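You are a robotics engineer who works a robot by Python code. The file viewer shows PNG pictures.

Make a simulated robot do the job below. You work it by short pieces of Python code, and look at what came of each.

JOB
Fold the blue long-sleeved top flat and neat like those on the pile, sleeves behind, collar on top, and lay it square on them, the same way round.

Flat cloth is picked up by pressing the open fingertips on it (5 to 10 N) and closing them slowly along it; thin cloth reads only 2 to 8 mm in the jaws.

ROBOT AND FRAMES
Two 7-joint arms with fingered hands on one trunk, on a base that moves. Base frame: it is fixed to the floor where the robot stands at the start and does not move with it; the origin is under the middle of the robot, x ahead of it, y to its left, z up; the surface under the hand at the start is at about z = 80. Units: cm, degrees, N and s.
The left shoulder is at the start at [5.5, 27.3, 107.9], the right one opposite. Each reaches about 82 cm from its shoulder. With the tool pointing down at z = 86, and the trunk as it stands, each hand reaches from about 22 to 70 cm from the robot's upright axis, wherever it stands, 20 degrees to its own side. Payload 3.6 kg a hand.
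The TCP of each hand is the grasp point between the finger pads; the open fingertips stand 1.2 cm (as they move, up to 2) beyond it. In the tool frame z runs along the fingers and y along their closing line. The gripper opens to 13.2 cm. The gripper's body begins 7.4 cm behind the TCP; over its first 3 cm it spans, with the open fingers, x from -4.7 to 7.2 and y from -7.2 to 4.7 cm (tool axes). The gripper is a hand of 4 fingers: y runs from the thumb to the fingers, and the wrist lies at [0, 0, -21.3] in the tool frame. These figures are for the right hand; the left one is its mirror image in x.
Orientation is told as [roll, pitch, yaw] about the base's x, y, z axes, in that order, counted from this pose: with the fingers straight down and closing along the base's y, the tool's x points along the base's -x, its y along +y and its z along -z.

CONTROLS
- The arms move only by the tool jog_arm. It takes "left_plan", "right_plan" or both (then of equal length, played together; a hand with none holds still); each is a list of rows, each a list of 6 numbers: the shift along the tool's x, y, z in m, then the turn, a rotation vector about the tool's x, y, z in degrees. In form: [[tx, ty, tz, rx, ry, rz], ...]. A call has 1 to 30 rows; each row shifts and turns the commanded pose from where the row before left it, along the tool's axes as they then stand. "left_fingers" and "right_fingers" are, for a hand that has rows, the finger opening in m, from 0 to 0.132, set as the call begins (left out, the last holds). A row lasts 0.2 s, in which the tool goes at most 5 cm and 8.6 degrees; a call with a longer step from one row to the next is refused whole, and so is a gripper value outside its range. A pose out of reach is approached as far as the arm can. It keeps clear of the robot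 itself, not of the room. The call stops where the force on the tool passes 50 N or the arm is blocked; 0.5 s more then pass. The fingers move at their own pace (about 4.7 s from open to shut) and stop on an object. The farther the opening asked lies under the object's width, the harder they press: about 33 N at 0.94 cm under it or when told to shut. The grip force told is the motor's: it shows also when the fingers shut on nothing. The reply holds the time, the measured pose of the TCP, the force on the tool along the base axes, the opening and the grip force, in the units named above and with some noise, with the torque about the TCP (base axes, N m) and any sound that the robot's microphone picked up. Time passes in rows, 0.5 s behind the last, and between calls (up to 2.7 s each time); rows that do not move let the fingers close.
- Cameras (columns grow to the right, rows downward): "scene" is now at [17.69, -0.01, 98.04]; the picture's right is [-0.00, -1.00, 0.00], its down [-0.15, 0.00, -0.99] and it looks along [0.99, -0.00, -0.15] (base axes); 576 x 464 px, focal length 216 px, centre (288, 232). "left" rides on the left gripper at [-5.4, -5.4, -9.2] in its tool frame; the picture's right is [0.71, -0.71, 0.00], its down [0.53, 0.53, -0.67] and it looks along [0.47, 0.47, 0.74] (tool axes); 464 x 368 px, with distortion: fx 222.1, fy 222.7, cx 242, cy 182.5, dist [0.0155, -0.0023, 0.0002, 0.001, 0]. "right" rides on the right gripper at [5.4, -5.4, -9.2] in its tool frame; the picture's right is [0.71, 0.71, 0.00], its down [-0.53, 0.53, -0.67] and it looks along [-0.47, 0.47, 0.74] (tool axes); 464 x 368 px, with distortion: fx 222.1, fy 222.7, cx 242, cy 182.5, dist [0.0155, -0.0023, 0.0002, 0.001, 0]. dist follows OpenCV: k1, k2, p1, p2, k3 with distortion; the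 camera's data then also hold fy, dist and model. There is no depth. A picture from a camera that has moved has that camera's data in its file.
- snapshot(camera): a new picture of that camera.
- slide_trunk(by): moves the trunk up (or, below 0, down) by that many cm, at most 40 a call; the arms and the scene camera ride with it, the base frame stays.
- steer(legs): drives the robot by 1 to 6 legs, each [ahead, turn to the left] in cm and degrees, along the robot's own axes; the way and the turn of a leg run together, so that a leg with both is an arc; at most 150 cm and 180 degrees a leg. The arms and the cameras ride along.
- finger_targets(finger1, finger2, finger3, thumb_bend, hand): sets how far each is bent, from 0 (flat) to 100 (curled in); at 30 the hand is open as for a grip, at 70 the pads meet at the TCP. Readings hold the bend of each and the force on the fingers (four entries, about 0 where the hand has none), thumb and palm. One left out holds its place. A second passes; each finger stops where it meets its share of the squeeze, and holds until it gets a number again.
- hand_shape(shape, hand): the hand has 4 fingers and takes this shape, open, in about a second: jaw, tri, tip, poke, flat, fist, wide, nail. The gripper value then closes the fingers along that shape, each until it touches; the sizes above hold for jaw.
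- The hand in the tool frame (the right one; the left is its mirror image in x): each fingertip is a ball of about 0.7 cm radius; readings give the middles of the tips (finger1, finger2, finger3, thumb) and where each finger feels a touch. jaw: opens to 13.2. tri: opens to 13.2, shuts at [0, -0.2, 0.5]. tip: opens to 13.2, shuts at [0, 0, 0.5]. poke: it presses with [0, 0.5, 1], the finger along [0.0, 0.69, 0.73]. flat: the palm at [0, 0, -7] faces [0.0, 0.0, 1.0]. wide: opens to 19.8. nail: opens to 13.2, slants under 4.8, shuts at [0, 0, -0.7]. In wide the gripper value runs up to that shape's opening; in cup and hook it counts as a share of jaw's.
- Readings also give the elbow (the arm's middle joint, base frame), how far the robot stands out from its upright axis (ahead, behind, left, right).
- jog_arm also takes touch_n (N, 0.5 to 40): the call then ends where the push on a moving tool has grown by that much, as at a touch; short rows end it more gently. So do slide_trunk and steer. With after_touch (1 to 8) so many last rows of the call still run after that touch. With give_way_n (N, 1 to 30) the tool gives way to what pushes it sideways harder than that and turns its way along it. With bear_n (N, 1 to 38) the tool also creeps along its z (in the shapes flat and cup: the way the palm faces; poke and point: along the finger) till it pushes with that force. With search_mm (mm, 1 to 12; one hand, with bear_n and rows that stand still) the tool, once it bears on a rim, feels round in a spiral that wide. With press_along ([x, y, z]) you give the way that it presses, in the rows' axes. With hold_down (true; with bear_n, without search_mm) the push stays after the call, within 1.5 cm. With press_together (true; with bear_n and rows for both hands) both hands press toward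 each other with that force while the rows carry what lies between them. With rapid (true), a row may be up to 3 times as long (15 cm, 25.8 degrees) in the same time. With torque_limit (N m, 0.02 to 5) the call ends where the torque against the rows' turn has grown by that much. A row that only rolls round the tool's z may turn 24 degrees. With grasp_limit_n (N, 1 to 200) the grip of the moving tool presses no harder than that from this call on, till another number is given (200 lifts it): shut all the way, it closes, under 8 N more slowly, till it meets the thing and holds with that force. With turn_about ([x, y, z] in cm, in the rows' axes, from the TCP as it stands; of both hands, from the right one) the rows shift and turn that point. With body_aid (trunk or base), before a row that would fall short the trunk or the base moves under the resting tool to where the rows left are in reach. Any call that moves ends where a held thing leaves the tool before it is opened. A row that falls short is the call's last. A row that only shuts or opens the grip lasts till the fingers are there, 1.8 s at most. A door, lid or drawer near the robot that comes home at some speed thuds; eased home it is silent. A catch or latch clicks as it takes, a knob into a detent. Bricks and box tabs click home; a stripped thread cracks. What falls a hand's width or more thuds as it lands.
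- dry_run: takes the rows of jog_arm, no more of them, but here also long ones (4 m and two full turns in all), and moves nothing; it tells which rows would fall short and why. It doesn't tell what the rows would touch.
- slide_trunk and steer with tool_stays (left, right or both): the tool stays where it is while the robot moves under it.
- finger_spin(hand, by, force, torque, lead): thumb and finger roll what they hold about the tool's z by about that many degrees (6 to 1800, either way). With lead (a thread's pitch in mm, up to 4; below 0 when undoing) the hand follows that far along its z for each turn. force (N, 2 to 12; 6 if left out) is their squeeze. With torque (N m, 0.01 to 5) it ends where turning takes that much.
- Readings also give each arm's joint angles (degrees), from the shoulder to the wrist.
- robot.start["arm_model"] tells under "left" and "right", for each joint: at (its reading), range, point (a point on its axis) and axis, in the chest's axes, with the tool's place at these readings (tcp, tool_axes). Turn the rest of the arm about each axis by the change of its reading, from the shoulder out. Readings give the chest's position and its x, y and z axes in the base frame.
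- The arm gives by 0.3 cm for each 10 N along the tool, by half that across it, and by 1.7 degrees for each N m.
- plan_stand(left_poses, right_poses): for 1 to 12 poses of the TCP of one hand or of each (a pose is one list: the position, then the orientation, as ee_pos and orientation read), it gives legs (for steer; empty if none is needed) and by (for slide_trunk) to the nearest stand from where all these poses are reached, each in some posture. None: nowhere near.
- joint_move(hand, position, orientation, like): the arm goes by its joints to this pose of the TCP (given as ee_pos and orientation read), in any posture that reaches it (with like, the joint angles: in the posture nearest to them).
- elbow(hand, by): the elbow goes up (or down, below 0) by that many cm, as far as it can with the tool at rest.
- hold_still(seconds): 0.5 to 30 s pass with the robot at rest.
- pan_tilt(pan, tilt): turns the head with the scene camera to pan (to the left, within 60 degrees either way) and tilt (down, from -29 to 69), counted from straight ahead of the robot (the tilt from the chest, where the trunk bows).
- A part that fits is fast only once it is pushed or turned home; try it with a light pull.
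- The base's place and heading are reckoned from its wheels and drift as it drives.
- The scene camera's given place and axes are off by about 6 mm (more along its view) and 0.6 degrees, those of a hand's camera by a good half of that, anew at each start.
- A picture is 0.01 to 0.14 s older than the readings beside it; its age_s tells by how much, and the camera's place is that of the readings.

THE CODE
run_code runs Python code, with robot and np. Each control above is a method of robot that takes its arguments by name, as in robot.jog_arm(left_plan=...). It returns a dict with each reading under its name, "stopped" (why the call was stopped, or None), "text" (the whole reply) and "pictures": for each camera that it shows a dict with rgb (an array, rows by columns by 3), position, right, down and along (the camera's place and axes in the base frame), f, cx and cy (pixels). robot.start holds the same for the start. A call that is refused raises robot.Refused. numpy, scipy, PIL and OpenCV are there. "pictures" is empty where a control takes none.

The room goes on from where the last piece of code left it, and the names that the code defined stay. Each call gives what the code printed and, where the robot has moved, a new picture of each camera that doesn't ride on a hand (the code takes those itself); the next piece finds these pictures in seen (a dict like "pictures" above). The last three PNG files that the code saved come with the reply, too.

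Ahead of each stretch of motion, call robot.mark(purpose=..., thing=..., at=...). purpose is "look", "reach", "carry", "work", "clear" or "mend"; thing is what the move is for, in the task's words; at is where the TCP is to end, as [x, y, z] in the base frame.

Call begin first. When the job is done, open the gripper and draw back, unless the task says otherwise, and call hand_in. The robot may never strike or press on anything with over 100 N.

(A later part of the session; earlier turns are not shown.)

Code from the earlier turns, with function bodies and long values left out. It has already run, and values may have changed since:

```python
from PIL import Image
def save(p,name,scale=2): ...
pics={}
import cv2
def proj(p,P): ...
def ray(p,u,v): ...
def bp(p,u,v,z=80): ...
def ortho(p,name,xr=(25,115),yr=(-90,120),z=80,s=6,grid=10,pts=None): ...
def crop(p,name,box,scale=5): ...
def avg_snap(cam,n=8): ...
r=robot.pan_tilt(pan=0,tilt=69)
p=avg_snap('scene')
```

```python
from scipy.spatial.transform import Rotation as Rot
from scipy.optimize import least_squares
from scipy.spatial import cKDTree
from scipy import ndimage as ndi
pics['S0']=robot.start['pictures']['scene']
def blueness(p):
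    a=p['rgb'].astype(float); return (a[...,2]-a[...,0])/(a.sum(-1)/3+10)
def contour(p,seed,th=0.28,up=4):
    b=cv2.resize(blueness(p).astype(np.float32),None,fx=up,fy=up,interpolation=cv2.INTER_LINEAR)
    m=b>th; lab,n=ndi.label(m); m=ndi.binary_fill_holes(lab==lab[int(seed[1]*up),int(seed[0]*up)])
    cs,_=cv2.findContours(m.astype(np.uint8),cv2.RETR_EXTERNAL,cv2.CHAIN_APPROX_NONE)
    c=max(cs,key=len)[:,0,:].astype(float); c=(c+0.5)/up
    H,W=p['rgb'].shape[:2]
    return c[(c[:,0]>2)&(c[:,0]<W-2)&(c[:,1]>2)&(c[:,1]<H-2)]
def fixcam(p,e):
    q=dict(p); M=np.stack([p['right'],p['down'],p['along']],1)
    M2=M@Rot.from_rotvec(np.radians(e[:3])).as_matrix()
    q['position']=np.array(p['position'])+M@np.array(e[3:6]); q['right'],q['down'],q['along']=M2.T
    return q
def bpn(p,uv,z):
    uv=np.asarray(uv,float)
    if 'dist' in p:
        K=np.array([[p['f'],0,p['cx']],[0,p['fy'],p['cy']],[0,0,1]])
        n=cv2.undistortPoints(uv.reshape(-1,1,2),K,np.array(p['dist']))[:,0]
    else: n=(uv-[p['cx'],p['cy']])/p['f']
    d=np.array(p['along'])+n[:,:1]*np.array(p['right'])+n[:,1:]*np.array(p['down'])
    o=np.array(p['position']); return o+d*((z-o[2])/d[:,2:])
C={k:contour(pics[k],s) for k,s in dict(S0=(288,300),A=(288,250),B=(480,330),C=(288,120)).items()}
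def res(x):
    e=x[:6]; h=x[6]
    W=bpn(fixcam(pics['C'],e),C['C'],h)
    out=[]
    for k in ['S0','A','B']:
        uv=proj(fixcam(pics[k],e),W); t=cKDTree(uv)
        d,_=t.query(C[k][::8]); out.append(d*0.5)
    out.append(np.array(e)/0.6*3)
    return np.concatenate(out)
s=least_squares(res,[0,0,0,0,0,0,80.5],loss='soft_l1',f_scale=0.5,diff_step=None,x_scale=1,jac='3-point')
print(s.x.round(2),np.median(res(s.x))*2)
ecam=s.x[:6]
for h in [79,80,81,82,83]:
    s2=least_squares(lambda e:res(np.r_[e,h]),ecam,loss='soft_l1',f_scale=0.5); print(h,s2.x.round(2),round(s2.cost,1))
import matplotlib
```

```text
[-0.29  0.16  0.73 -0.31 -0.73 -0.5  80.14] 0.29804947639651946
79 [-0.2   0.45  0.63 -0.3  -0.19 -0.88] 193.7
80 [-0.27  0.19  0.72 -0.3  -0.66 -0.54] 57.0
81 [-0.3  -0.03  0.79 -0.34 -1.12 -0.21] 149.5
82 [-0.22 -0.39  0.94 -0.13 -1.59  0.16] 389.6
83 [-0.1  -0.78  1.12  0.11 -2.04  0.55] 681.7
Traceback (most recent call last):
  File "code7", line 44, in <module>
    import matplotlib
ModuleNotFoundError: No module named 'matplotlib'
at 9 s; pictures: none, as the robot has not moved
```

```python
W=bpn(fixcam(pics['C'],ecam),C['C'],80.1)[:,:2]
# symmetry axis
def sym(x):
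    a=np.radians(x[0]); eu=np.array([np.cos(a),np.sin(a)]); ev=np.array([-np.sin(a),np.cos(a)])
    o=np.array([70,x[1]]); v=(W-o)@ev; M=W-2*v[:,None]*ev
    return cKDTree(W).query(M[::5])[0]
s=least_squares(sym,[4.6,0.5],loss='soft_l1',f_scale=0.3); print(s.x,np.median(sym(s.x)))
TH=s.x[0]; a=np.radians(TH); eu=np.array([np.cos(a),np.sin(a)]); ev=np.array([-np.sin(a),np.cos(a)])
o=np.array([70,s.x[1]]); U=(W-o)@eu; V=(W-o)@ev
u0=np.median(U[(np.abs(V)<18)&(U<-20)]); O=o+u0*eu; print('hem centre',O)
UV=np.stack([(W-O)@eu,(W-O)@ev],1)
poly=cv2.approxPolyDP(UV.astype(np.float32).reshape(-1,1,2),0.45,True)[:,0]; print(poly.round(1).tolist())
def S2B(u,v,z=None):
    q=O+u*eu+v*ev
    return q if z is None else np.r_[q,z]
def B2S(p):
    d=np.asarray(p)[:2]-O; return np.array([d@eu,d@ev])
def orthoS(p,name,ur=(-10,75),vr=(-80,80),z=80.1,s=8,grid=10,pts=None,fix=True,lines=None):
    if fix and 'dist' not in p: p=fixcam(p,ecam)
    us=ur[1]-(np.arange(int((ur[1]-ur[0])*s))+0.5)/s; vs=vr[1]-(np.arange(int((vr[1]-vr[0])*s))+0.5)/s
    Ug,Vg=np.meshgrid(us,vs,indexing='ij')
    P=np.stack([O[0]+Ug*eu[0]+Vg*ev[0],O[1]+Ug*eu[1]+Vg*ev[1],np.full_like(Ug,z)],-1)
    uv=proj(p,P).astype(np.float32)
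    im=cv2.remap(np.ascontiguousarray(p['rgb']),uv[...,0]-0.5,uv[...,1]-0.5,cv2.INTER_CUBIC)
    px=lambda u,v:(int(round((vr[1]-v)*s)),int(round((ur[1]-u)*s)))
    if grid:
        ov=im.copy()
        gu=range(int(np.ceil(ur[0]/grid))*grid,int(ur[1]),grid); gv=range(int(np.ceil(vr[0]/grid))*grid,int(vr[1]),grid)
        for u in gu: cv2.line(ov,px(u,vr[0]),px(u,vr[1]),(255,255,0),1)
        for v in gv: cv2.line(ov,px(ur[0],v),px(ur[1],v),(255,255,0),1)
        im=cv2.addWeighted(ov,0.25,im,0.75,0)
        for u in gu: cv2.putText(im,str(u),(2,px(u,0)[1]-2),0,0.45,(255,0,0),1)
        for v in gv: cv2.putText(im,str(v),(px(0,v)[0]+2,12),0,0.45,(255,0,0),1)
    for q in (pts or []): cv2.circle(im,px(*q[:2]),3,(255,0,0),-1)
    for L in (lines or []):
        for q1,q2 in zip(L[:-1],L[1:]): cv2.line(im,px(*q1),px(*q2),(0,255,0),1)
    if name: Image.fromarray(im).save(name)
    return im
orthoS(pics['C'],'o1.png')
def tri(obs):
    A=np.zeros((3,3)); b=np.zeros(3)
    for p,u,v in obs:
        d=ray(p,u,v); M=np.eye(3)-np.outer(d,d); A+=M; b+=M@np.array(p['position'])
    X=np.linalg.solve(A,b); return X,[np.round(proj(p,X)-[u,v],1) for p,u,v in obs]
i1=orthoS(pics['B'],None,ur=(-10,75),vr=(55,115),z=85,s=10,grid=5)
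i2=orthoS(pics['Hleft'],None,ur=(-10,75),vr=(55,115),z=85,s=10,grid=5)
Image.fromarray(np.hstack([i1,i2])).save('o2.png')
i1=orthoS(pics['A'],None,ur=(-10,75),vr=(55,115),z=85,s=10,grid=5)
i2=orthoS(pics['B'],None,ur=(-10,75),vr=(55,115),z=80,s=10,grid=5)
Image.fromarray(np.hstack([i1,i2])).save('o3.png')
# pile top height from the low start view
S0=fixcam(pics['S0'],ecam); Bf=fixcam(pics['B'],ecam); Af=fixcam(pics['A'],ecam)
X,e=tri([(S0,60,245),(Bf,225+96,165+29),(Af,81.5,165+19)]); print(X,B2S(X),e)
```

```text
[3.84594626 0.38978663] 0.05714507901656084
hem centre [38.95749804 -1.69705863]
[[22.200000762939453, -69.30000305175781], [28.0, -64.5999984741211], [43.29999923706055, -48.5], [51.5, -41.0], [59.099998474121094, -30.799999237060547], [61.70000076293945, -25.799999237060547], [62.099998474121094, -23.0], [63.20000076293945, -21.399999618530273], [66.5999984741211, -10.0], [68.80000305175781, -8.100000381469727], [66.5999984741211, -3.700000047683716], [66.30000305175781, -0.4000000059604645], [67.19999694824219, 5.599999904632568], [69.0, 8.0], [66.5, 10.399999618530273], [61.400001525878906, 26.899999618530273], [56.0, 35.400001525878906], [51.29999923706055, 41.29999923706055], [31.100000381469727, 61.599998474121094], [22.299999237060547, 69.30000305175781], [16.399999618530273, 64.5], [15.5, 62.400001525878906], [38.29999923706055, 27.799999237060547], [14.699999809265137, 27.600000381469727], [5.800000190734863, 24.299999237060547], [0.20000000298023224, 23.899999618530273], [0.20000000298023224, -23.899999618530273], [5.5, -24.200000762939453], [15.100000381469727, -27.700000762939453], [36.70000076293945, -27.399999618530273], [38.20000076293945, -27.899999618530273], [15.399999618530273, -62.79999923706055], [16.200000762939453, -64.5]]
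[86.94966817 74.71656742 84.5796656 ] [53.00946164 73.02251445] [array([-0.2,  0.2]), array([0.3, 0.2]), array([-0.7, -0.3])]
at 9 s; pictures: o1.png, o2.png, o3.png
```

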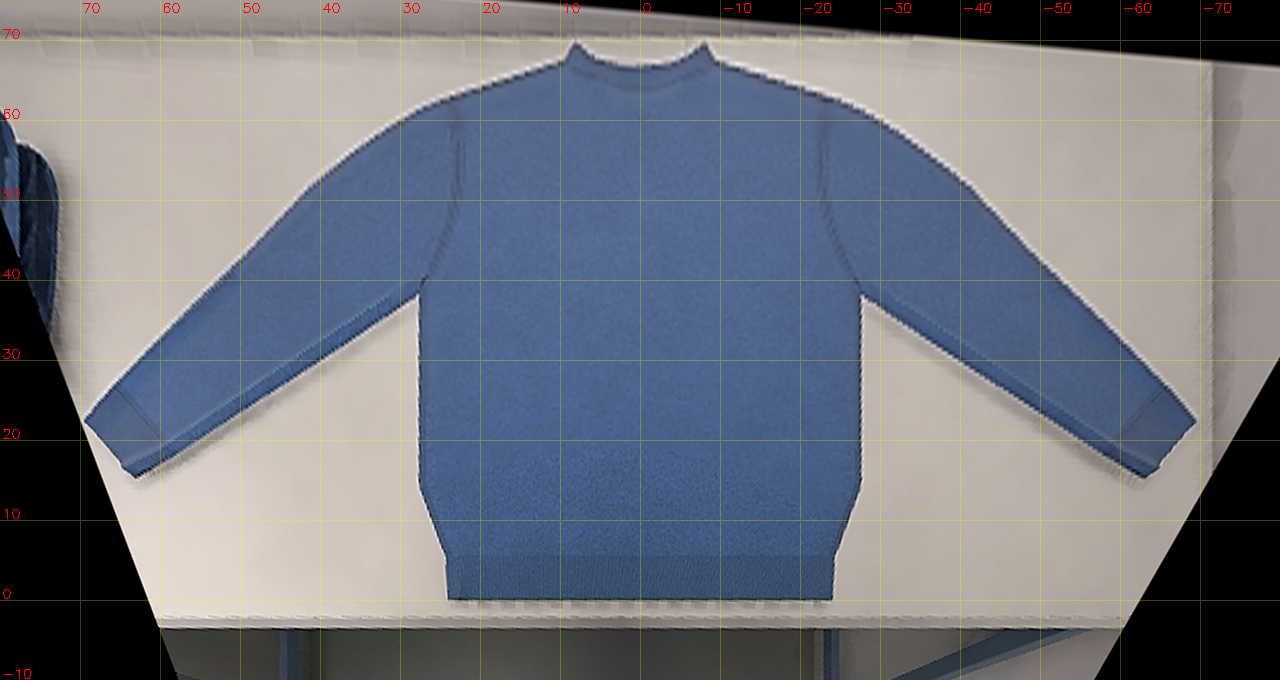

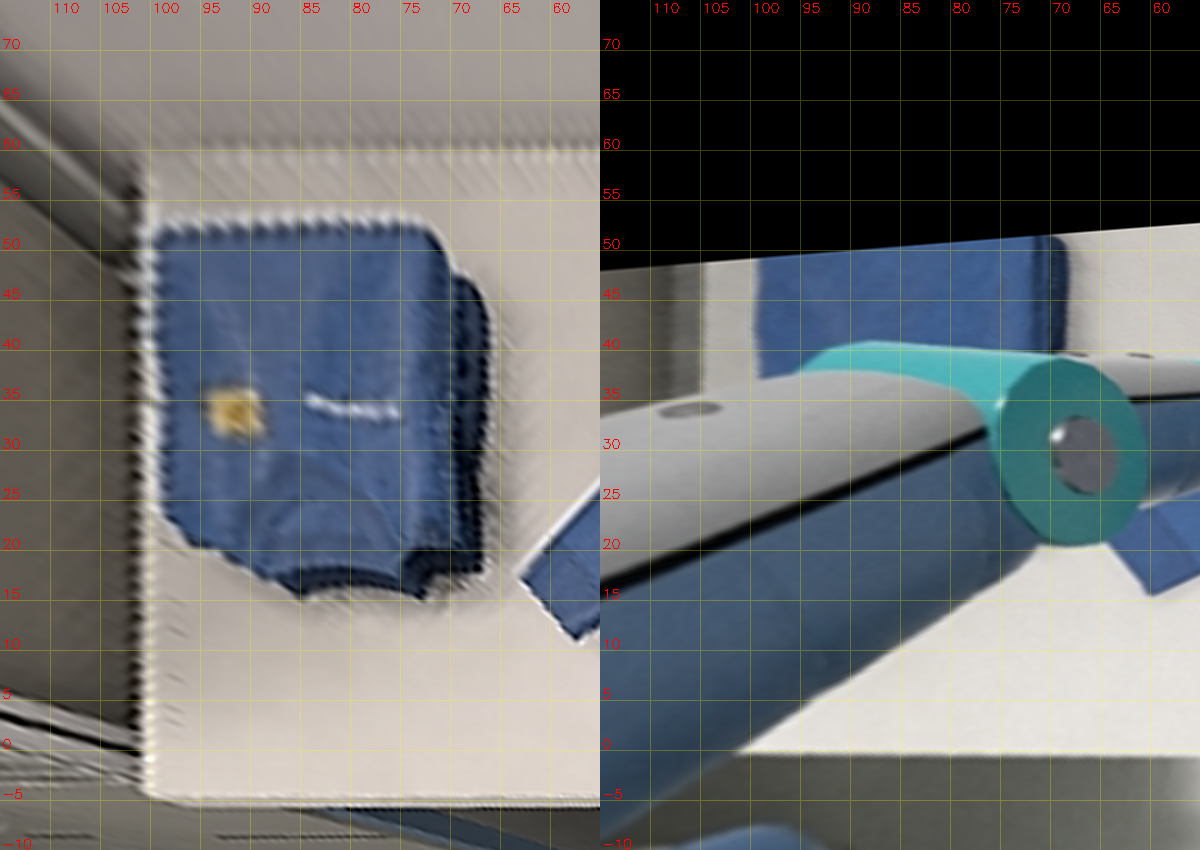

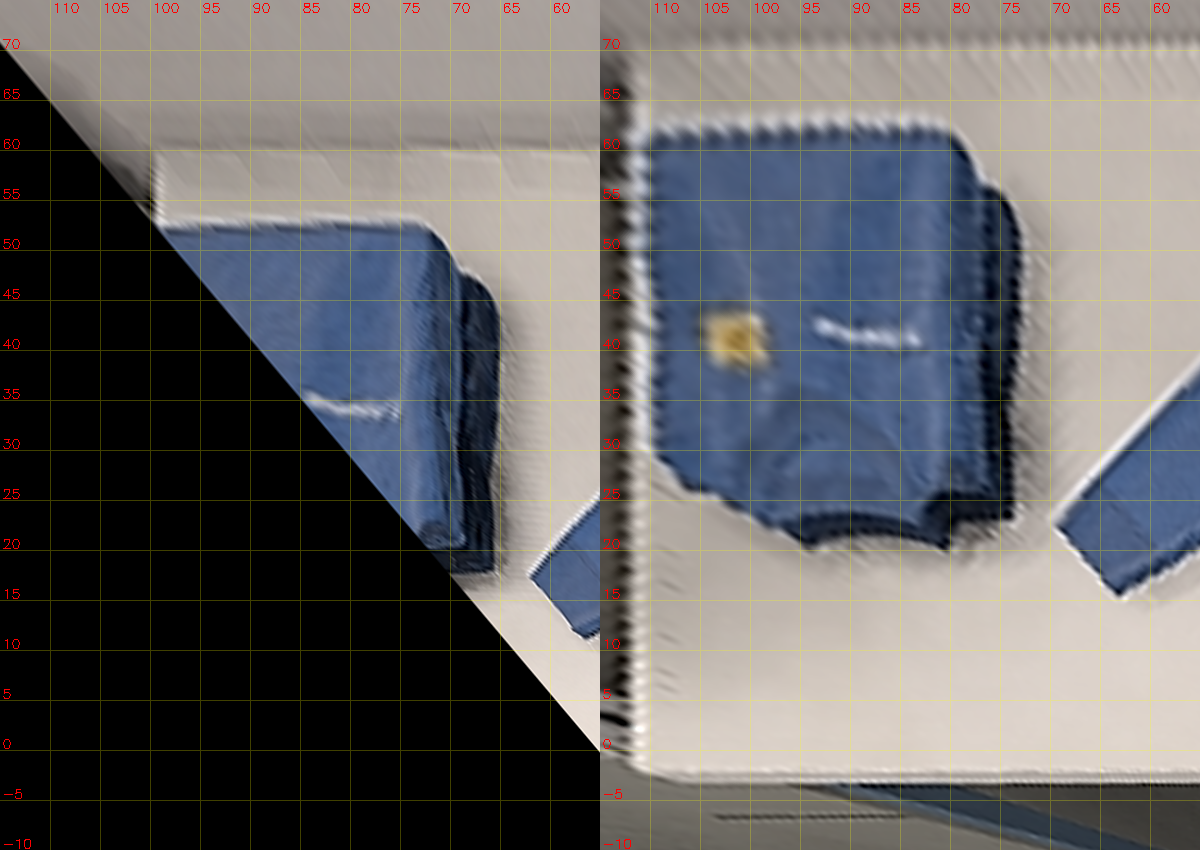

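```python
Cf=fixcam(pics['C'],ecam); HL=pics['Hleft']; HR=pics['Hright']
crop(HL,'c1.png',(270,0,464,200),5)
crop(pics['C'],'c2.png',(200,270,576,464),3)
print('anchor FL',tri([(Cf,263,302),(HL,297.5,42.5)]))
print('anchor R',tri([(Cf,328.5,317),(HL,360,4),(HR,314,14)]))
print('anchor L rear',tri([(Cf,247,390),(HL,323,97)]))
print('estop',tri([(Cf,301,304.5),(HL,328.5,15.5)]))
AM=robot.start['arm_model']
R0=np.diag([-1.,1,-1])
def RfromO(o): return Rot.from_euler('xyz',o,degrees=True).as_matrix()@R0
def OfromR(R): return Rot.from_matrix(R@R0.T).as_euler('xyz',degrees=True)
def fk(hand,q):
    m=AM[hand]; R=np.eye(3); t=np.zeros(3); pts=[]; axs=[]
    for i in range(7):
        a=np.array(m['axis'][i]); a=a/np.linalg.norm(a); p=np.array(m['point'][i])
        pts.append(R@p+t); axs.append(R@a)
        Ri=Rot.from_rotvec(a*np.radians(q[i]-m['at'][i])).as_matrix()
        t=t+R@(p-Ri@p); R=R@Ri
    return R@np.array(m['tcp'])+t, R@np.array(m['tool_axes']).T, np.array(pts), np.array(axs)
for h in ['left','right']:
    p,R,pts,_=fk(h,r[h+'_joint angles']); Cx=np.array(r['chest axes']).T
    print(h,Cx@p+r['chest position'],r[h+'_ee_pos'],OfromR(Cx@R).round(1),(pts@Cx.T+r['chest position']).round(1).tolist())
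```

```text
anchor FL (array([18.71734194, 11.049757  , 25.8489149 ]), [array([-0.6,  0.3]), array([ 0.3, -0.6])])
anchor R (array([21.08444816, -4.8358176 , 69.38254071]), [array([-18.3, -36.2]), array([ 6.5, 16.5]), array([  1.7, -24.8])])
anchor L rear (array([-11.82029097,  16.19703474,  26.68920339]), [array([-1.5,  1. ]), array([ 0.5, -1.1])])
estop (array([17.47209863, -4.53493462, 26.47713844]), [array([-0.9,  0.3]), array([ 0.7, -1. ])])
left [ 47.63889239  19.40948062 139.65751988] [47.75, 19.39, 139.51] [ 0.3  0.3 -0.4] [[2.0, 21.5, 135.2], [4.0, 27.5, 137.6], [11.5, 31.9, 141.2], [30.0, 39.5, 150.2], [37.1, 34.3, 154.2], [47.8, 19.3, 160.9], [47.7, 19.3, 155.4]]
right [ 39.06301387 -15.20804607 142.71788426] [39.19, -15.26, 142.5] [-0.  -0.3 -0.3] [[2.0, -21.4, 135.2], [3.6, -27.3, 138.3], [9.3, -31.7, 144.3], [24.0, -39.4, 158.7], [30.1, -32.5, 161.7], [39.0, -15.2, 164.0], [39.0, -15.2, 158.5]]
at 9 s; pictures: c1.png, c2.png
```

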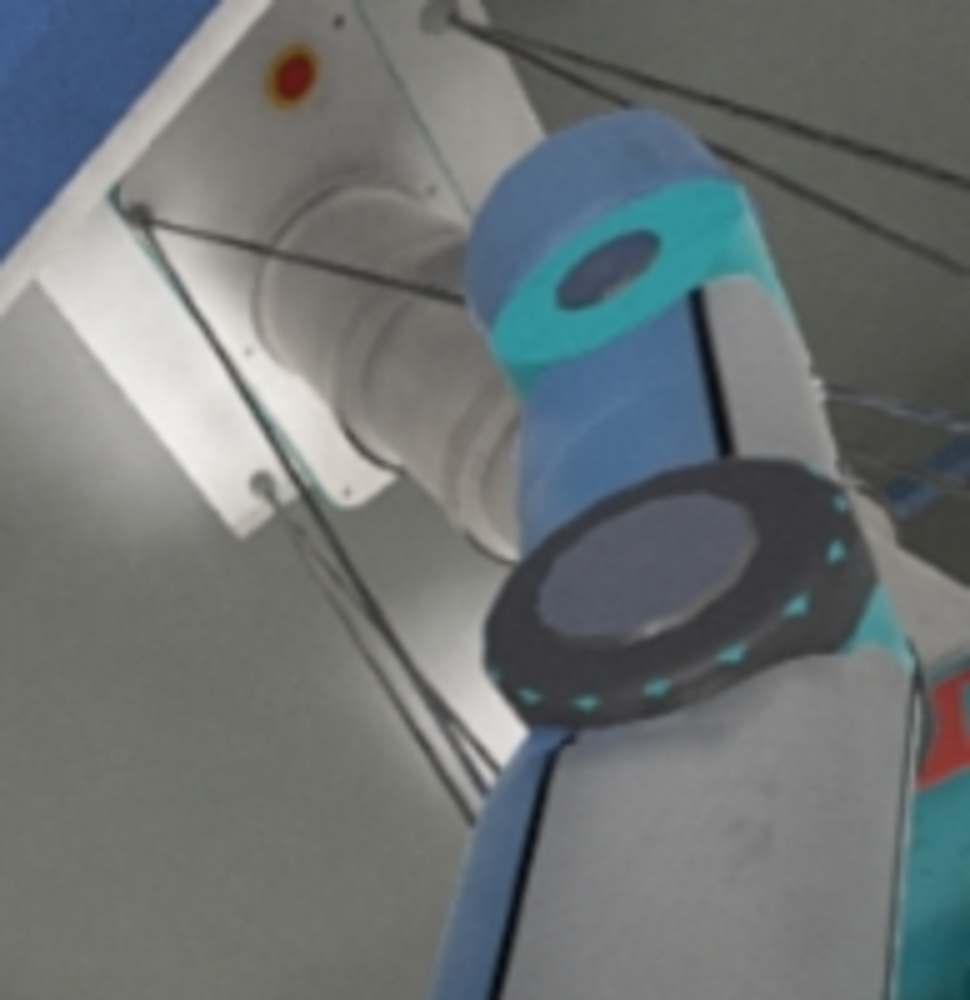

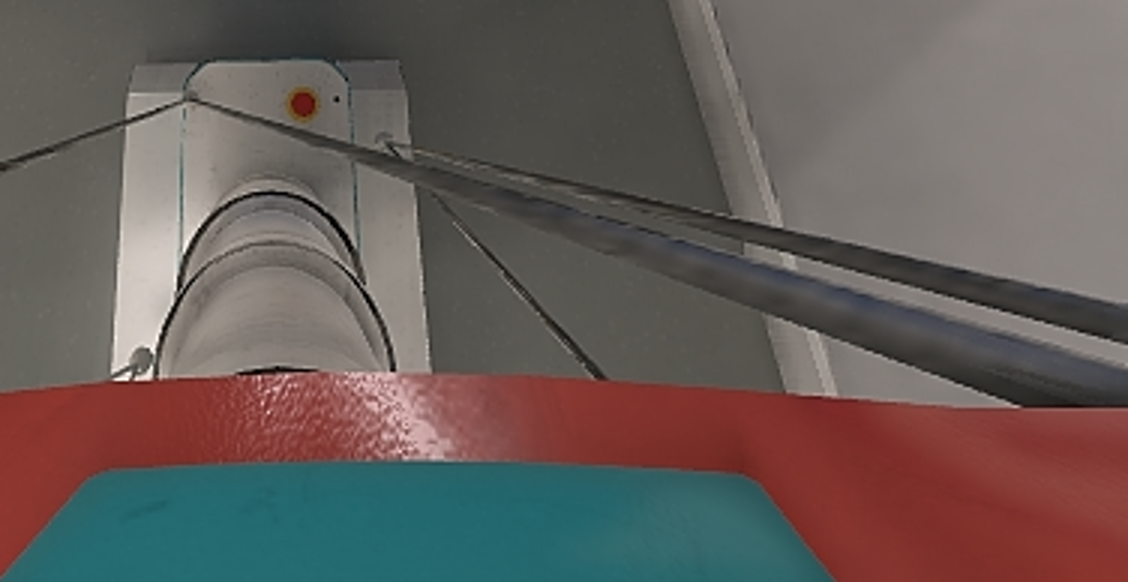

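```python
print('wall base',[B2S(bp(Cf,u/2,v/2,0)).round(1) for u,v in [(845,570),(905,760)]], 'leg',B2S(bp(Cf,813/2,508/2,0)).round(1),B2S(bp(Cf,198/2,558/2,0)).round(1))
state=r
def pose(hand,st=None):
    st=st or state
    return np.array(st[hand+'_ee_pos'],float),RfromO(st[hand+'_orientation'])
def rows_from(p0,R0_,poses):
    rows=[]; p=p0; R=R0_
    for q,Q in poses:
        rows.append(list(R.T@(np.asarray(q)-p)/100)+list(np.degrees(Rot.from_matrix(R.T@Q).as_rotvec()))); p=np.asarray(q); R=Q
    return [[float(x) for x in r_] for r_ in rows]
p0,Rr=pose('right')
for (x,y) in [(35,10),(30,20),(24,19),(20,25),(25,25),(30,25),(22,10),(20,30)]:
    rows=rows_from(p0,Rr,[([42,0,104],RfromO([0,0,60])),([x,y,101],RfromO([0,0,120]))])
    d=robot.dry_run(right_plan=rows); print((x,y),d['text'] if isinstance(d,dict) else d)
```

```text
wall base [array([-16. , -70.1]), array([-60., -71.])] leg [  1.8 -66.3] [  1.7 106.1]
(35, 10) every row is in reach
right fingertips at the last pose, as now bent (base frame): [[38.5, 3.8, 100.6], [28.6, 6.4, 100.6], [31.2, 16.2, 100.6], [41.2, 13.7, 100.6]]
(30, 20) right hand would fall short: row 2 (row 2: the arm would meet the robot's body; short by 7.8 cm and 20.0 degrees; no clear posture reaches the last pose from here; it does with the tool turned by [26.0, 15.0, 0.0] degrees about the base axes; with body_aid the robot looks for a place from which the rows are in reach)
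right fingertips at the last pose, as now bent (base frame): [[33.4, 13.7, 100.6], [23.6, 16.3, 100.6], [26.2, 26.2, 100.6], [36.1, 23.6, 100.6]]
(24, 19) right hand would fall short: row 2 (row 2: the arm would meet the robot's body; short by 7.5 cm and 18.0 degrees; no clear posture reaches the last pose from here; it does with the tool turned by [26.0, 15.0, 0.0] degrees about the base axes; with body_aid the robot looks for a place from which the rows are in reach)
right fingertips at the last pose, as now bent (base frame): [[27.4, 12.7, 100.6], [17.6, 15.3, 100.6], [20.2, 25.2, 100.6], [30.1, 22.6, 100.6]]
(20, 25) right hand would fall short: row 2 (row 2: the arm would meet the robot's body; short by 15.5 cm and 28.0 degrees; no clear posture reaches the last pose from here; with body_aid the robot looks for a place from which the rows are in reach)
right fingertips at the last pose, as now bent (base frame): [[23.4, 18.7, 100.6], [13.6, 21.3, 100.6], [16.2, 31.2, 100.6], [26.1, 28.6, 100.6]]
(25, 25) right hand would fall short: row 2 (row 2: the arm would meet the robot's body; short by 14.1 cm and 28.0 degrees; no clear posture reaches the last pose from here; with body_aid the robot looks for a place from which the rows are in reach)
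right fingertips at the last pose, as now bent (base frame): [[28.4, 18.7, 100.6], [18.6, 21.3, 100.6], [21.2, 31.2, 100.6], [31.1, 28.6, 100.6]]
(30, 25) right hand would fall short: row 2 (row 2: the arm would meet the robot's body; short by 13.0 cm and 28.0 degrees; no clear posture reaches the last pose from here; with body_aid the robot looks for a place from which the rows are in reach)
right fingertips at the last pose, as now bent (base frame): [[33.4, 18.7, 100.6], [23.6, 21.3, 100.6], [26.2, 31.2, 100.6], [36.1, 28.6, 100.6]]
(22, 10) every row is in reach
right fingertips at the last pose, as now bent (base frame): [[25.5, 3.7, 100.6], [15.6, 6.3, 100.6], [18.2, 16.2, 100.6], [28.2, 13.6, 100.6]]
(20, 30) right hand would fall short: row 2 (row 2: the arm would meet the robot's body; short by 21.0 cm and 34.0 degrees; no clear posture reaches the last pose from here; with body_aid the robot looks for a place from which the rows are in reach)
right fingertips at the last pose, as now bent (base frame): [[23.4, 23.7, 100.6], [13.6, 26.3, 100.6], [16.2, 36.2, 100.6], [26.1, 33.6, 100.6]]
at 9 s; pictures: scene
```

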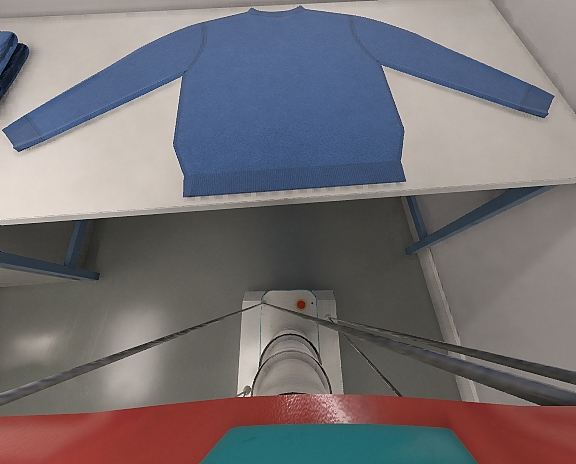

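```python
from scipy.interpolate import CubicSpline, PchipInterpolator
def upd(r):
    global state
    state=r; return r
def brief(r,hands=('left','right')):
    print('t',r['t'],'stopped:',r['stopped'],'base',r['robot x, y, heading'],'chest',r['chest position'])
    for h in hands:
        p=r[h+'_ee_pos']; o=r[h+'_orientation']
        print(' ',h,'uv',B2S(p).round(1),'z',p[2],'ori',[o[0],o[1],round(o[2]-TH,1)],'F',r[h+'_contact_force'],'w',r[h+'_gripper_width'],'gf',r[h+'_gripper_force'],'ff',r[h+'_finger forces'],'elb',B2S(r[h+'_elbow']).round(0),r[h+'_elbow'][2],'q',r[h+'_joint angles'])
    known=('t:','left_','right_','trunk','robot x','stands','chest','head')
    for l in r['text'].split('\n'):
        if not l.startswith(known): print('  >>',l)
def cur6(hand,near_yaw=None):
    p=state[hand+'_ee_pos']; o=list(state[hand+'_orientation']); y=o[2]-TH
    if near_yaw is not None: y+=360*round((near_yaw-y)/360)
    return np.r_[B2S(p),p[2],o[0],o[1],y]
def P6(w): return S2B(w[0],w[1],w[2]),RfromO([w[3],w[4],w[5]+TH])
def dense(hand,wps,start=None):
    w0=cur6(hand,wps[0][5]) if start is None else np.array(start,float)
    Wp=np.vstack([w0,np.array(wps,float)])
    d=np.maximum(np.linalg.norm(np.diff(Wp[:,:3],axis=0),axis=1),0.3*np.linalg.norm(np.diff(Wp[:,3:],axis=0),axis=1))+1e-3
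    s=np.r_[0,np.cumsum(d)]
    return PchipInterpolator(s,Wp)(np.linspace(0,s[-1],600))
def cost(D,v,w):
    Rs=Rot.from_euler('xyz',D[:,3:],degrees=True)
    da=np.degrees((Rs[:-1].inv()*Rs[1:]).magnitude()); dp=np.linalg.norm(np.diff(D[:,:3],axis=0),axis=1)
    return np.r_[0,np.cumsum(np.maximum(dp/v,da/w)+1e-9)]
def profile(n,ramp=2):
    wts=np.array([min(1,(i+1)/(ramp+1),(n-i)/(ramp+1)) for i in range(n)]); return np.cumsum(wts)
def plan(paths,v=4.0,w=7.5,ramp=2,starts=None):
    Ds={h:dense(h,wp,(starts or {}).get(h)) for h,wp in paths.items()}; cs={h:cost(D,v,w) for h,D in Ds.items()}
    need=max(c[-1] for c in cs.values()); n=1
    while profile(n,ramp)[-1]<need: n+=1
    f=profile(n,ramp); f=f/f[-1]; out={}
    for h in paths:
        Wn=np.stack([np.interp(f*cs[h][-1],cs[h],Ds[h][:,k]) for k in range(6)],1)
        out[h]=Wn
    return out
def torows(h,Wn):
    p0,R_=pose(h); return rows_from(p0,R_,[P6(w) for w in Wn])
def move(paths,v=4.0,w=7.5,ramp=2,fingers=None,dry=False,quiet=False,**kw):
    pl=plan(paths,v,w,ramp); n=len(next(iter(pl.values())))
    if dry:
        step=int(np.ceil(n/30)); idx=list(range(n-1,-1,-step))[::-1]
        d=robot.dry_run(**{h+'_plan':torows(h,Wn[idx]) for h,Wn in pl.items()}); print(n,'rows:',d['text'].split('\n')[0] if 'every row' in d['text'] else d['text']); return 'every row is in reach' in d['text']
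    k=int(np.ceil(n/30)); m=int(np.ceil(n/k))
    for i in range(0,n,m):
        a={h+'_plan':torows(h,Wn[i:i+m]) for h,Wn in pl.items()}
        for h,f in (fingers or {}).items(): a[h+'_fingers']=f/100
        r=upd(robot.jog_arm(**a,**kw))
        if r['stopped']: break
    if not quiet: brief(r,tuple(paths))
    return r
def mark(purpose,thing,w): robot.mark(purpose=purpose,thing=thing,at=[round(float(x),1) for x in S2B(w[0],w[1],w[2])])
def snap(cam,n=3):
    p=avg_snap(cam,n); return p

CL=np.array([18.9,66.2]); nL=np.array([-0.68,0.733])
c=CL-4.5*nL
mark('reach','left sleeve cuff of the blue top',[c[0],c[1],86])
r=upd(robot.steer(legs=[[16.2,4.5]])); brief(r,())
r=upd(robot.slide_trunk(by=-17)); brief(r,())
r=upd(robot.pan_tilt(pan=0,tilt=40))
r=upd(robot.hand_shape(shape='tip',hand='left')); brief(r); print(r['left_fingertips'],r['left_bend'],r['chest axes'],B2S(r['chest position']))
wp={'left':[[22,52,104,0,0,30],[c[0],c[1],87,0,0,43]]}
move(wp,dry=True)
```

```text
t 10.9 stopped: None base [16.54, 0.08, 4.3] chest [16.09, 0.46, 135.04]
t 13.6 stopped: None base [16.54, 0.08, 4.3] chest [16.59, 0.48, 118.11]
t 15.8 stopped: None base [16.54, 0.08, 4.3] chest [16.63, 0.49, 118.1]
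  left uv [25.  23.3] z 122.52 ori [0.3, 0.3, np.float64(-0.0)] F [-0.1, 0.2, 0.0] w 13.2 gf 0.0 ff [0.1, 0.0, 0.1, 0.0, 0.0, 0.0] elb [ 8. 43.] 131.31 q [102.0, 49.8, -58.1, 79.2, -74.8, 115.1, -33.3]
  right uv [ 16.6 -11.4] z 125.52 ori [0.0, -0.2, np.float64(-0.1)] F [-0.1, 0.0, 0.4] w 13.2 gf 0.2 ff [0.1, 0.1, 0.1, 0.1, 0.1, 0.0] elb [  4. -36.] 139.11 q [121.0, 56.7, -77.0, 94.6, -54.3, 102.3, 158.5]
[[-9.33, -0.02, -0.59], [0.02, 7.34, 0.42], [9.36, 0.0, -0.6], [0.04, -7.36, 0.45]] [9.0, 30.0, 9.0, 21.0] [[0.9972, 0.0724, -0.0197], [-0.0724, 0.9974, 0.0], [0.0197, 0.0014, 0.9998]] [-22.13052171   3.67972864]
16 rows: every row is in reach
at 16 s; pictures: scene
```

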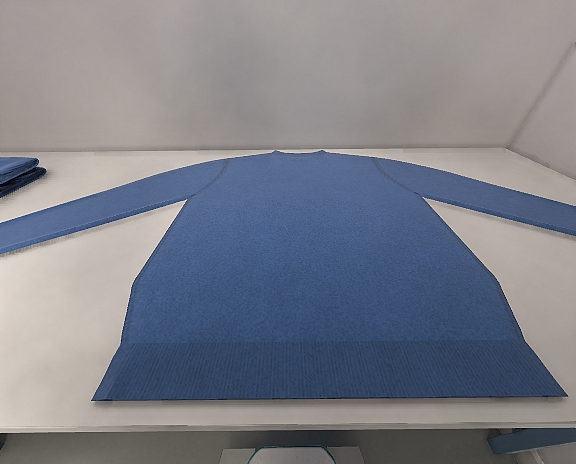

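```python
r=move(wp,fingers={'left':5.5})
print(r['left_fingertips'],r['left_bend'])
p=snap('left'); pics['L1']=p; save(p,'left.png')
orthoS(p,'o1.png',ur=(5,40),vr=(45,80),s=20,grid=5,pts=[(15.5,62.6),(22.3,69.3),B2S(r['left_ee_pos'])])
```

```text
t 20.1 stopped: None base [16.54, 0.08, 4.3] chest [16.61, 0.49, 118.06]
  left uv [21.9 62.9] z 87.12 ori [0.2, 0.0, np.float64(42.9)] F [0.1, 0.2, -0.3] w 5.45 gf 0.0 ff [0.1, 0.0, 0.0, 0.1, 0.0, 0.0] elb [-4. 60.] 120.3 q [63.7, 82.1, -87.3, 71.4, -75.3, 64.5, -48.2]
  >> left joints allow a turn about the tool's z of: [120.0, -220.0]
[[-9.55, 0.07, -0.79], [-0.01, 3.37, 0.5], [9.4, -0.05, -0.8], [-0.03, -3.39, 0.6]] [6.0, 53.0, 6.0, 54.0]
at 20 s; pictures: scene, left.png, o1.png
```

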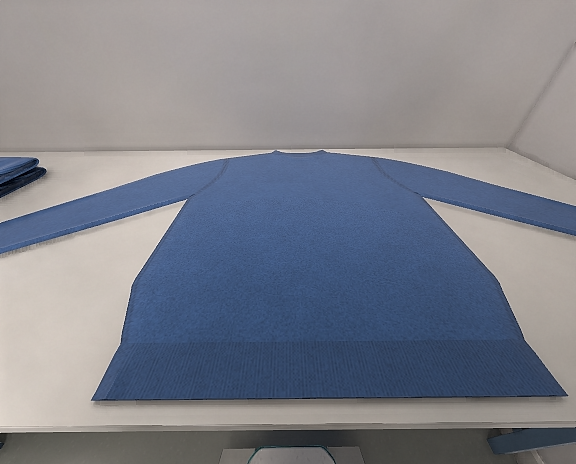

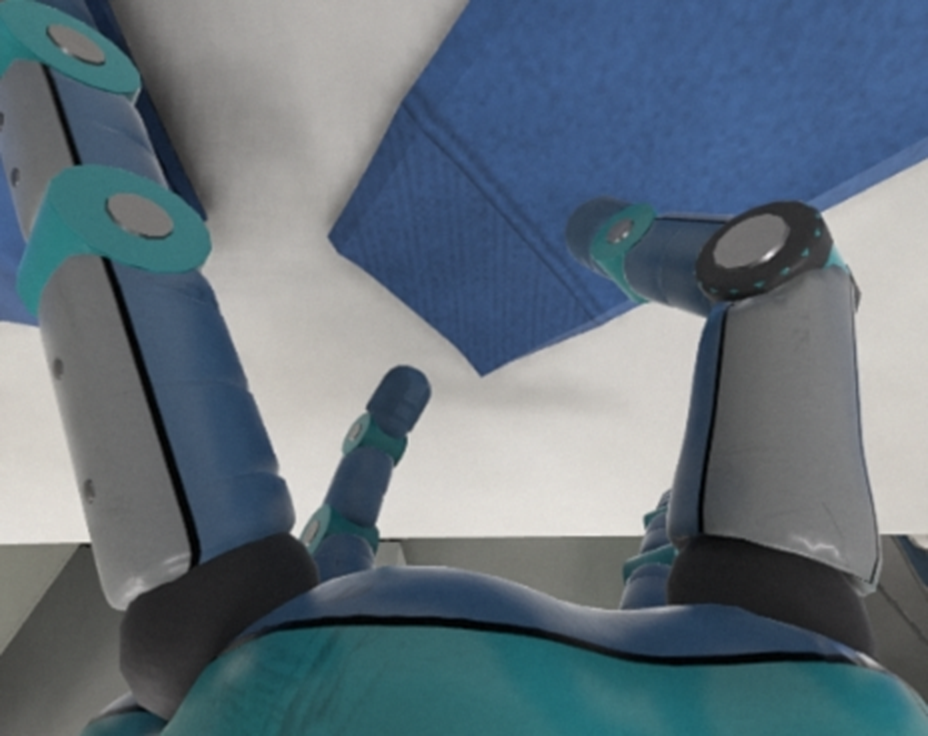

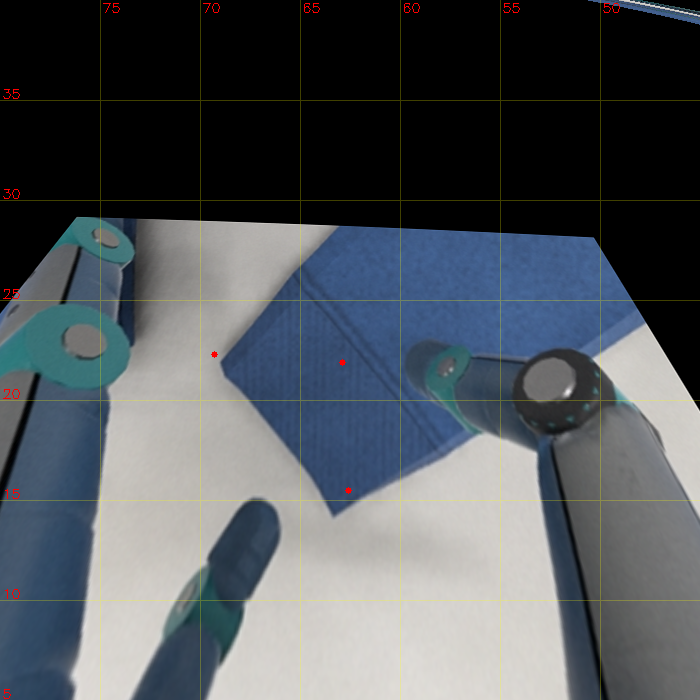

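```python
mark('reach','left sleeve cuff of the blue top',[21.6,63.1,81])
r=move({'left':[[21.6,63.1,83.2,0,0,43]]},v=2,ramp=1,quiet=True)
r=upd(robot.jog_arm(left_plan=[[0,0,0.003,0,0,0]]*12,touch_n=4)); brief(r,('left',)); print(r['left_fingertips'])
p=snap('left'); pics['L2']=p; save(p,'left.png')
```

```text
t 23.4 stopped: stopped in row 9 (left hand): the force on the tool changed by as much as was asked; the commanded pose now lies on the row's line, as far along as the tool got base [16.54, 0.08, 4.3] chest [16.59, 0.46, 118.04]
  left uv [21.6 63.1] z 81.21 ori [0.2, 0.0, np.float64(42.8)] F [0.7, 0.4, 1.4] w 5.6 gf 0.1 ff [0.1, 0.0, 0.0, 0.1, 0.0, 0.0] elb [-3. 59.] 117.0 q [57.9, 76.7, -87.5, 65.8, -75.2, 58.7, -50.2]
  >> left joints allow a turn about the tool's z of: [120.0, -240.0]
  >> stopped in row 9 (left hand): the force on the tool changed by as much as was asked; the commanded pose now lies on the row's line, as far along as the tool got
[[-9.55, 0.07, -0.79], [-0.01, 3.37, 0.5], [9.4, -0.05, -0.8], [0.02, -3.41, 0.49]]
at 23 s; pictures: scene, left.png
```

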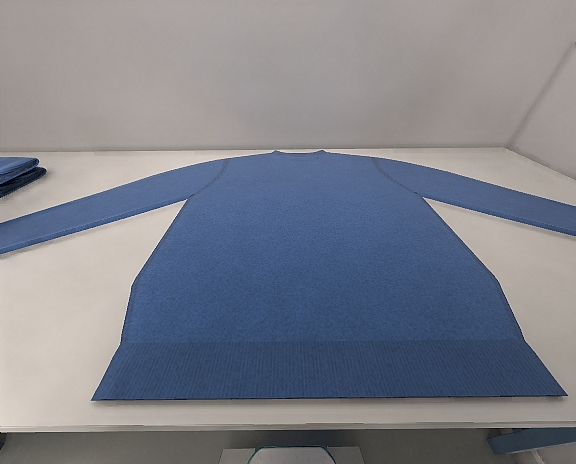

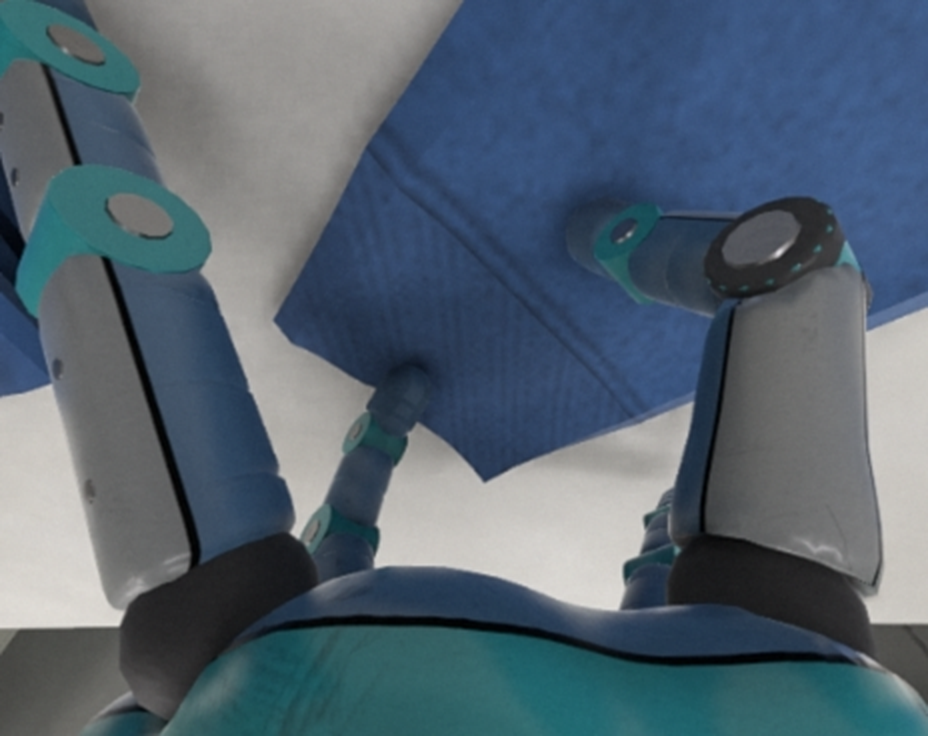

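```python
mark('work','pinch the left sleeve cuff',[23,61.6,81])
r=upd(robot.jog_arm(left_plan=[[0,-0.002,0,0,0,0]]*10+[[0,0,0,0,0,0]]*4,left_fingers=0.0,bear_n=7)); brief(r,('left',)); print(r['left_fingertips'])
p=snap('left'); pics['L3']=p; save(p,'left.png')
```

```text
t 26.7 stopped: None base [16.54, 0.08, 4.3] chest [16.58, 0.45, 118.05]
  left uv [23.  61.6] z 80.97 ori [-0.3, -0.1, np.float64(42.9)] F [0.5, -0.3, 4.1] w 1.5 gf 33.2 ff [0.1, 0.0, 0.1, 0.0, 0.0, 0.0] elb [-2. 58.] 116.49 q [58.7, 74.3, -87.3, 64.7, -75.8, 58.9, -48.6]
  >> left joints allow a turn about the tool's z of: [120.0, -220.0]
[[-8.5, 0.0, -0.15], [-0.03, 2.46, 0.23], [8.46, 0.0, -0.07], [0.05, 1.42, -0.37]]
at 27 s; pictures: scene, left.png
```

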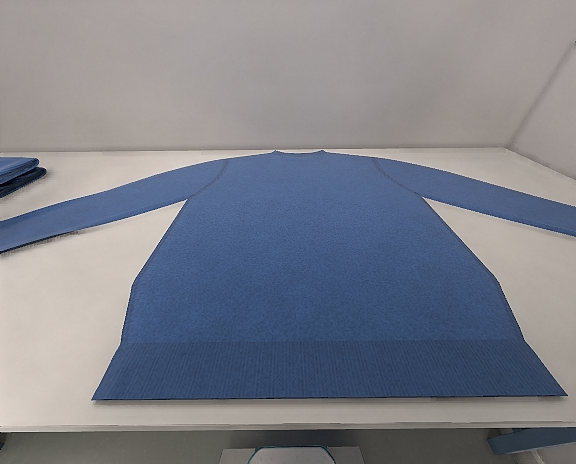

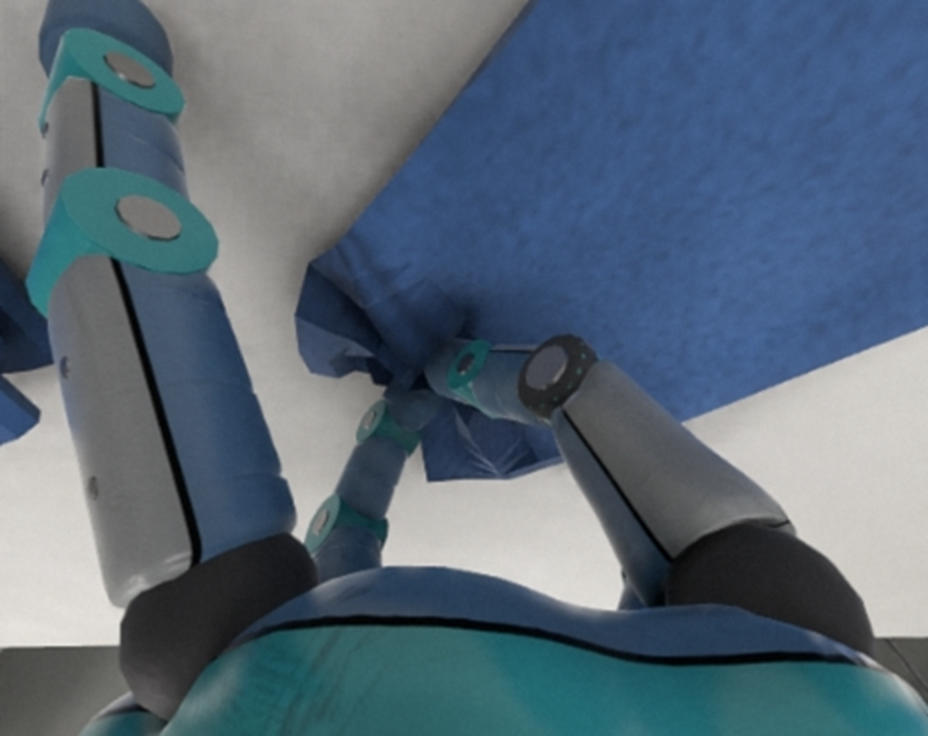

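```python
crop(p,'c1.png',(130,110,330,260),5)
mark('work','fold the left sleeve onto the back',[17,0,84])
r=move({'left':[[23.2,61,84,0,0,42],[23.2,58.5,89,0,0,38]]},v=1.8,ramp=1); print(r['left_fingertips'],r['left_bend'])
p=snap('left'); pics['L4']=p; save(p,'left.png')
```

```text
t 28.4 stopped: None base [16.54, 0.08, 4.3] chest [16.63, 0.49, 118.05]
  left uv [23.3 58.6] z 88.85 ori [0.2, 0.1, np.float64(38.5)] F [0.1, 0.2, -0.6] w 1.4 gf 33.2 ff [0.1, 0.1, 0.1, 0.0, 0.1, 0.0] elb [-4. 59.] 121.01 q [66.6, 81.4, -85.7, 77.5, -78.6, 67.3, -44.1]
  >> left joints allow a turn about the tool's z of: [120.0, -220.0]
[[-7.63, -0.04, 0.37], [-0.04, 2.24, 0.29], [7.64, -0.04, 0.41], [-0.01, 1.34, -0.35]] [26.0, 61.0, 26.0, 70.0]
at 28 s; pictures: scene, c1.png, left.png
```

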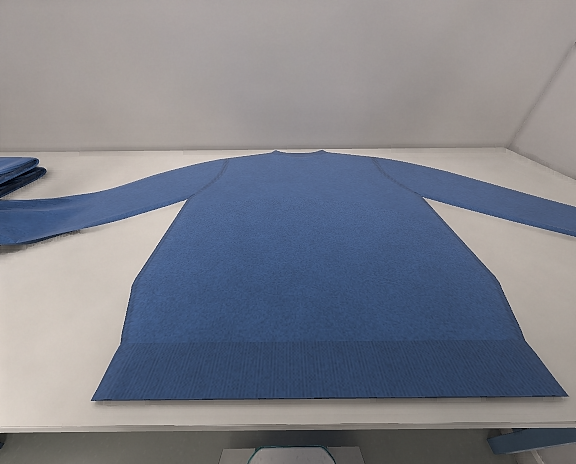

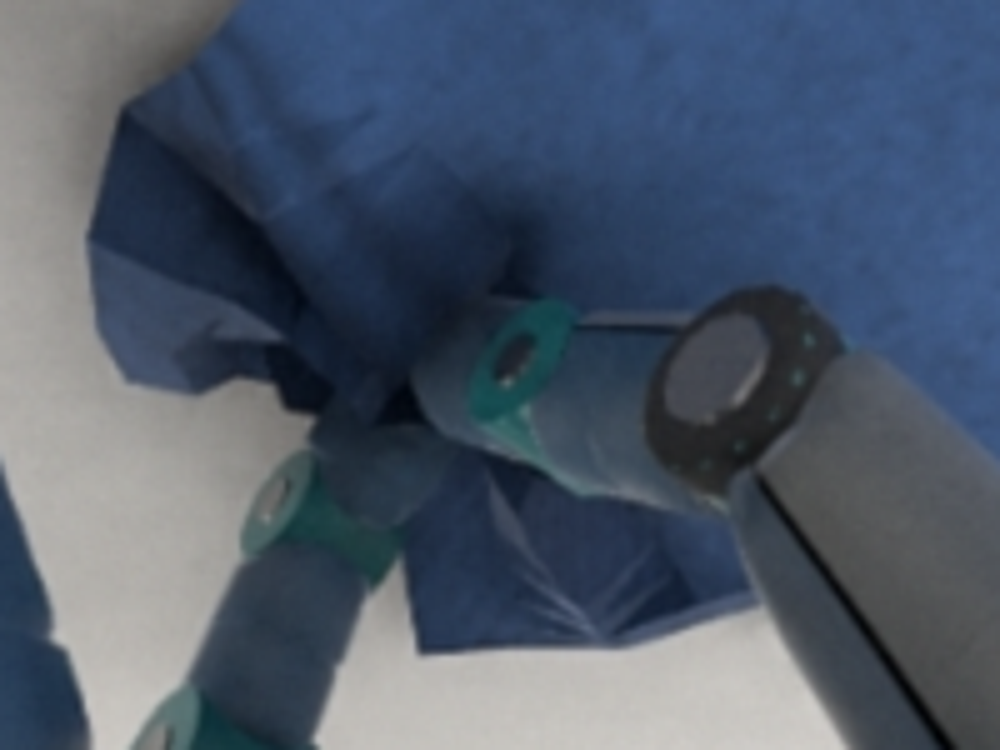

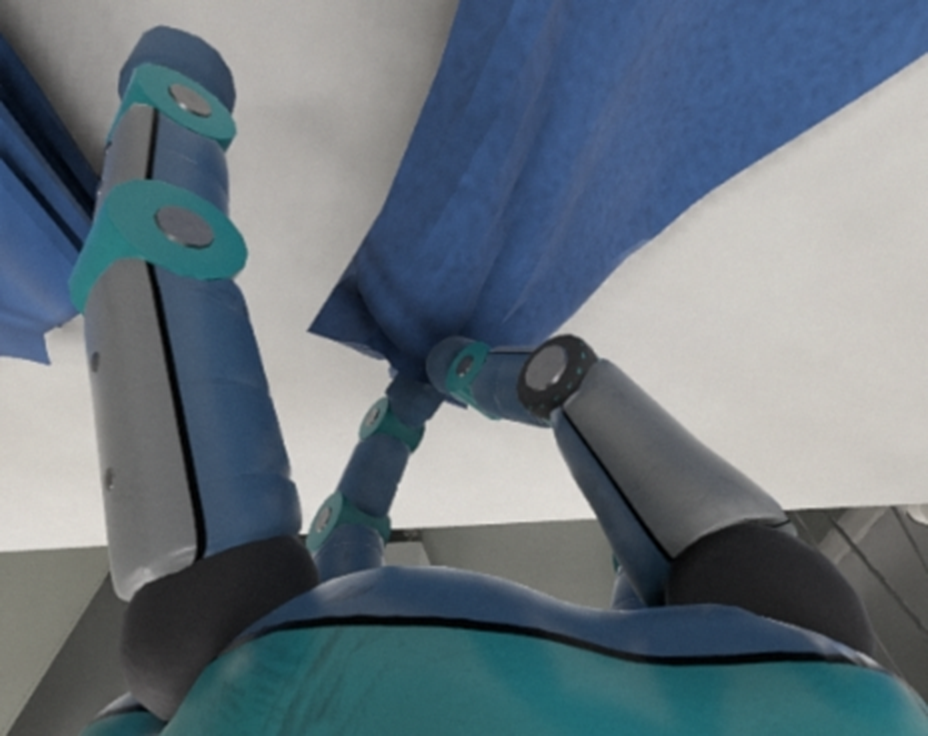

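```python
wp={'left':[[22.5,48,98.5,0,0,22],[20.5,29,105,0,0,-6],[18.3,12,98.5,0,0,-35],[16.6,2.0,88,0,0,-52]]}
if move(wp,v=3.2,dry=True):
    r=move(wp,v=3.2)
    p=snap('scene'); save(p,'s.png'); orthoS(p,'o1.png',ur=(-5,72),vr=(-45,45),s=12)
    save(snap('right'),'right.png')
```

```text
24 rows: every row is in reach
t 31.3 stopped: stopped in row 12 (left hand): the held thing left the tool; the commanded pose is now the measured one base [16.54, 0.08, 4.3] chest [16.62, 0.52, 118.06]
  left uv [20.6 32. ] z 104.68 ori [0.0, -0.2, np.float64(-1.4)] F [0.1, 0.4, -0.1] w 0.85 gf 0.1 ff [0.0, 0.0, 0.1, 0.0, 0.1, 0.0] elb [ 2. 54.] 127.1 q [89.5, 72.1, -77.3, 109.9, -77.5, 86.7, -35.6]
  >> left joints allow a turn about the tool's z of: [130.0, -210.0]
  >> stopped in row 12 (left hand): the held thing left the tool; the commanded pose is now the measured one
at 32 s; pictures: scene, s.png, o1.png, right.png
```

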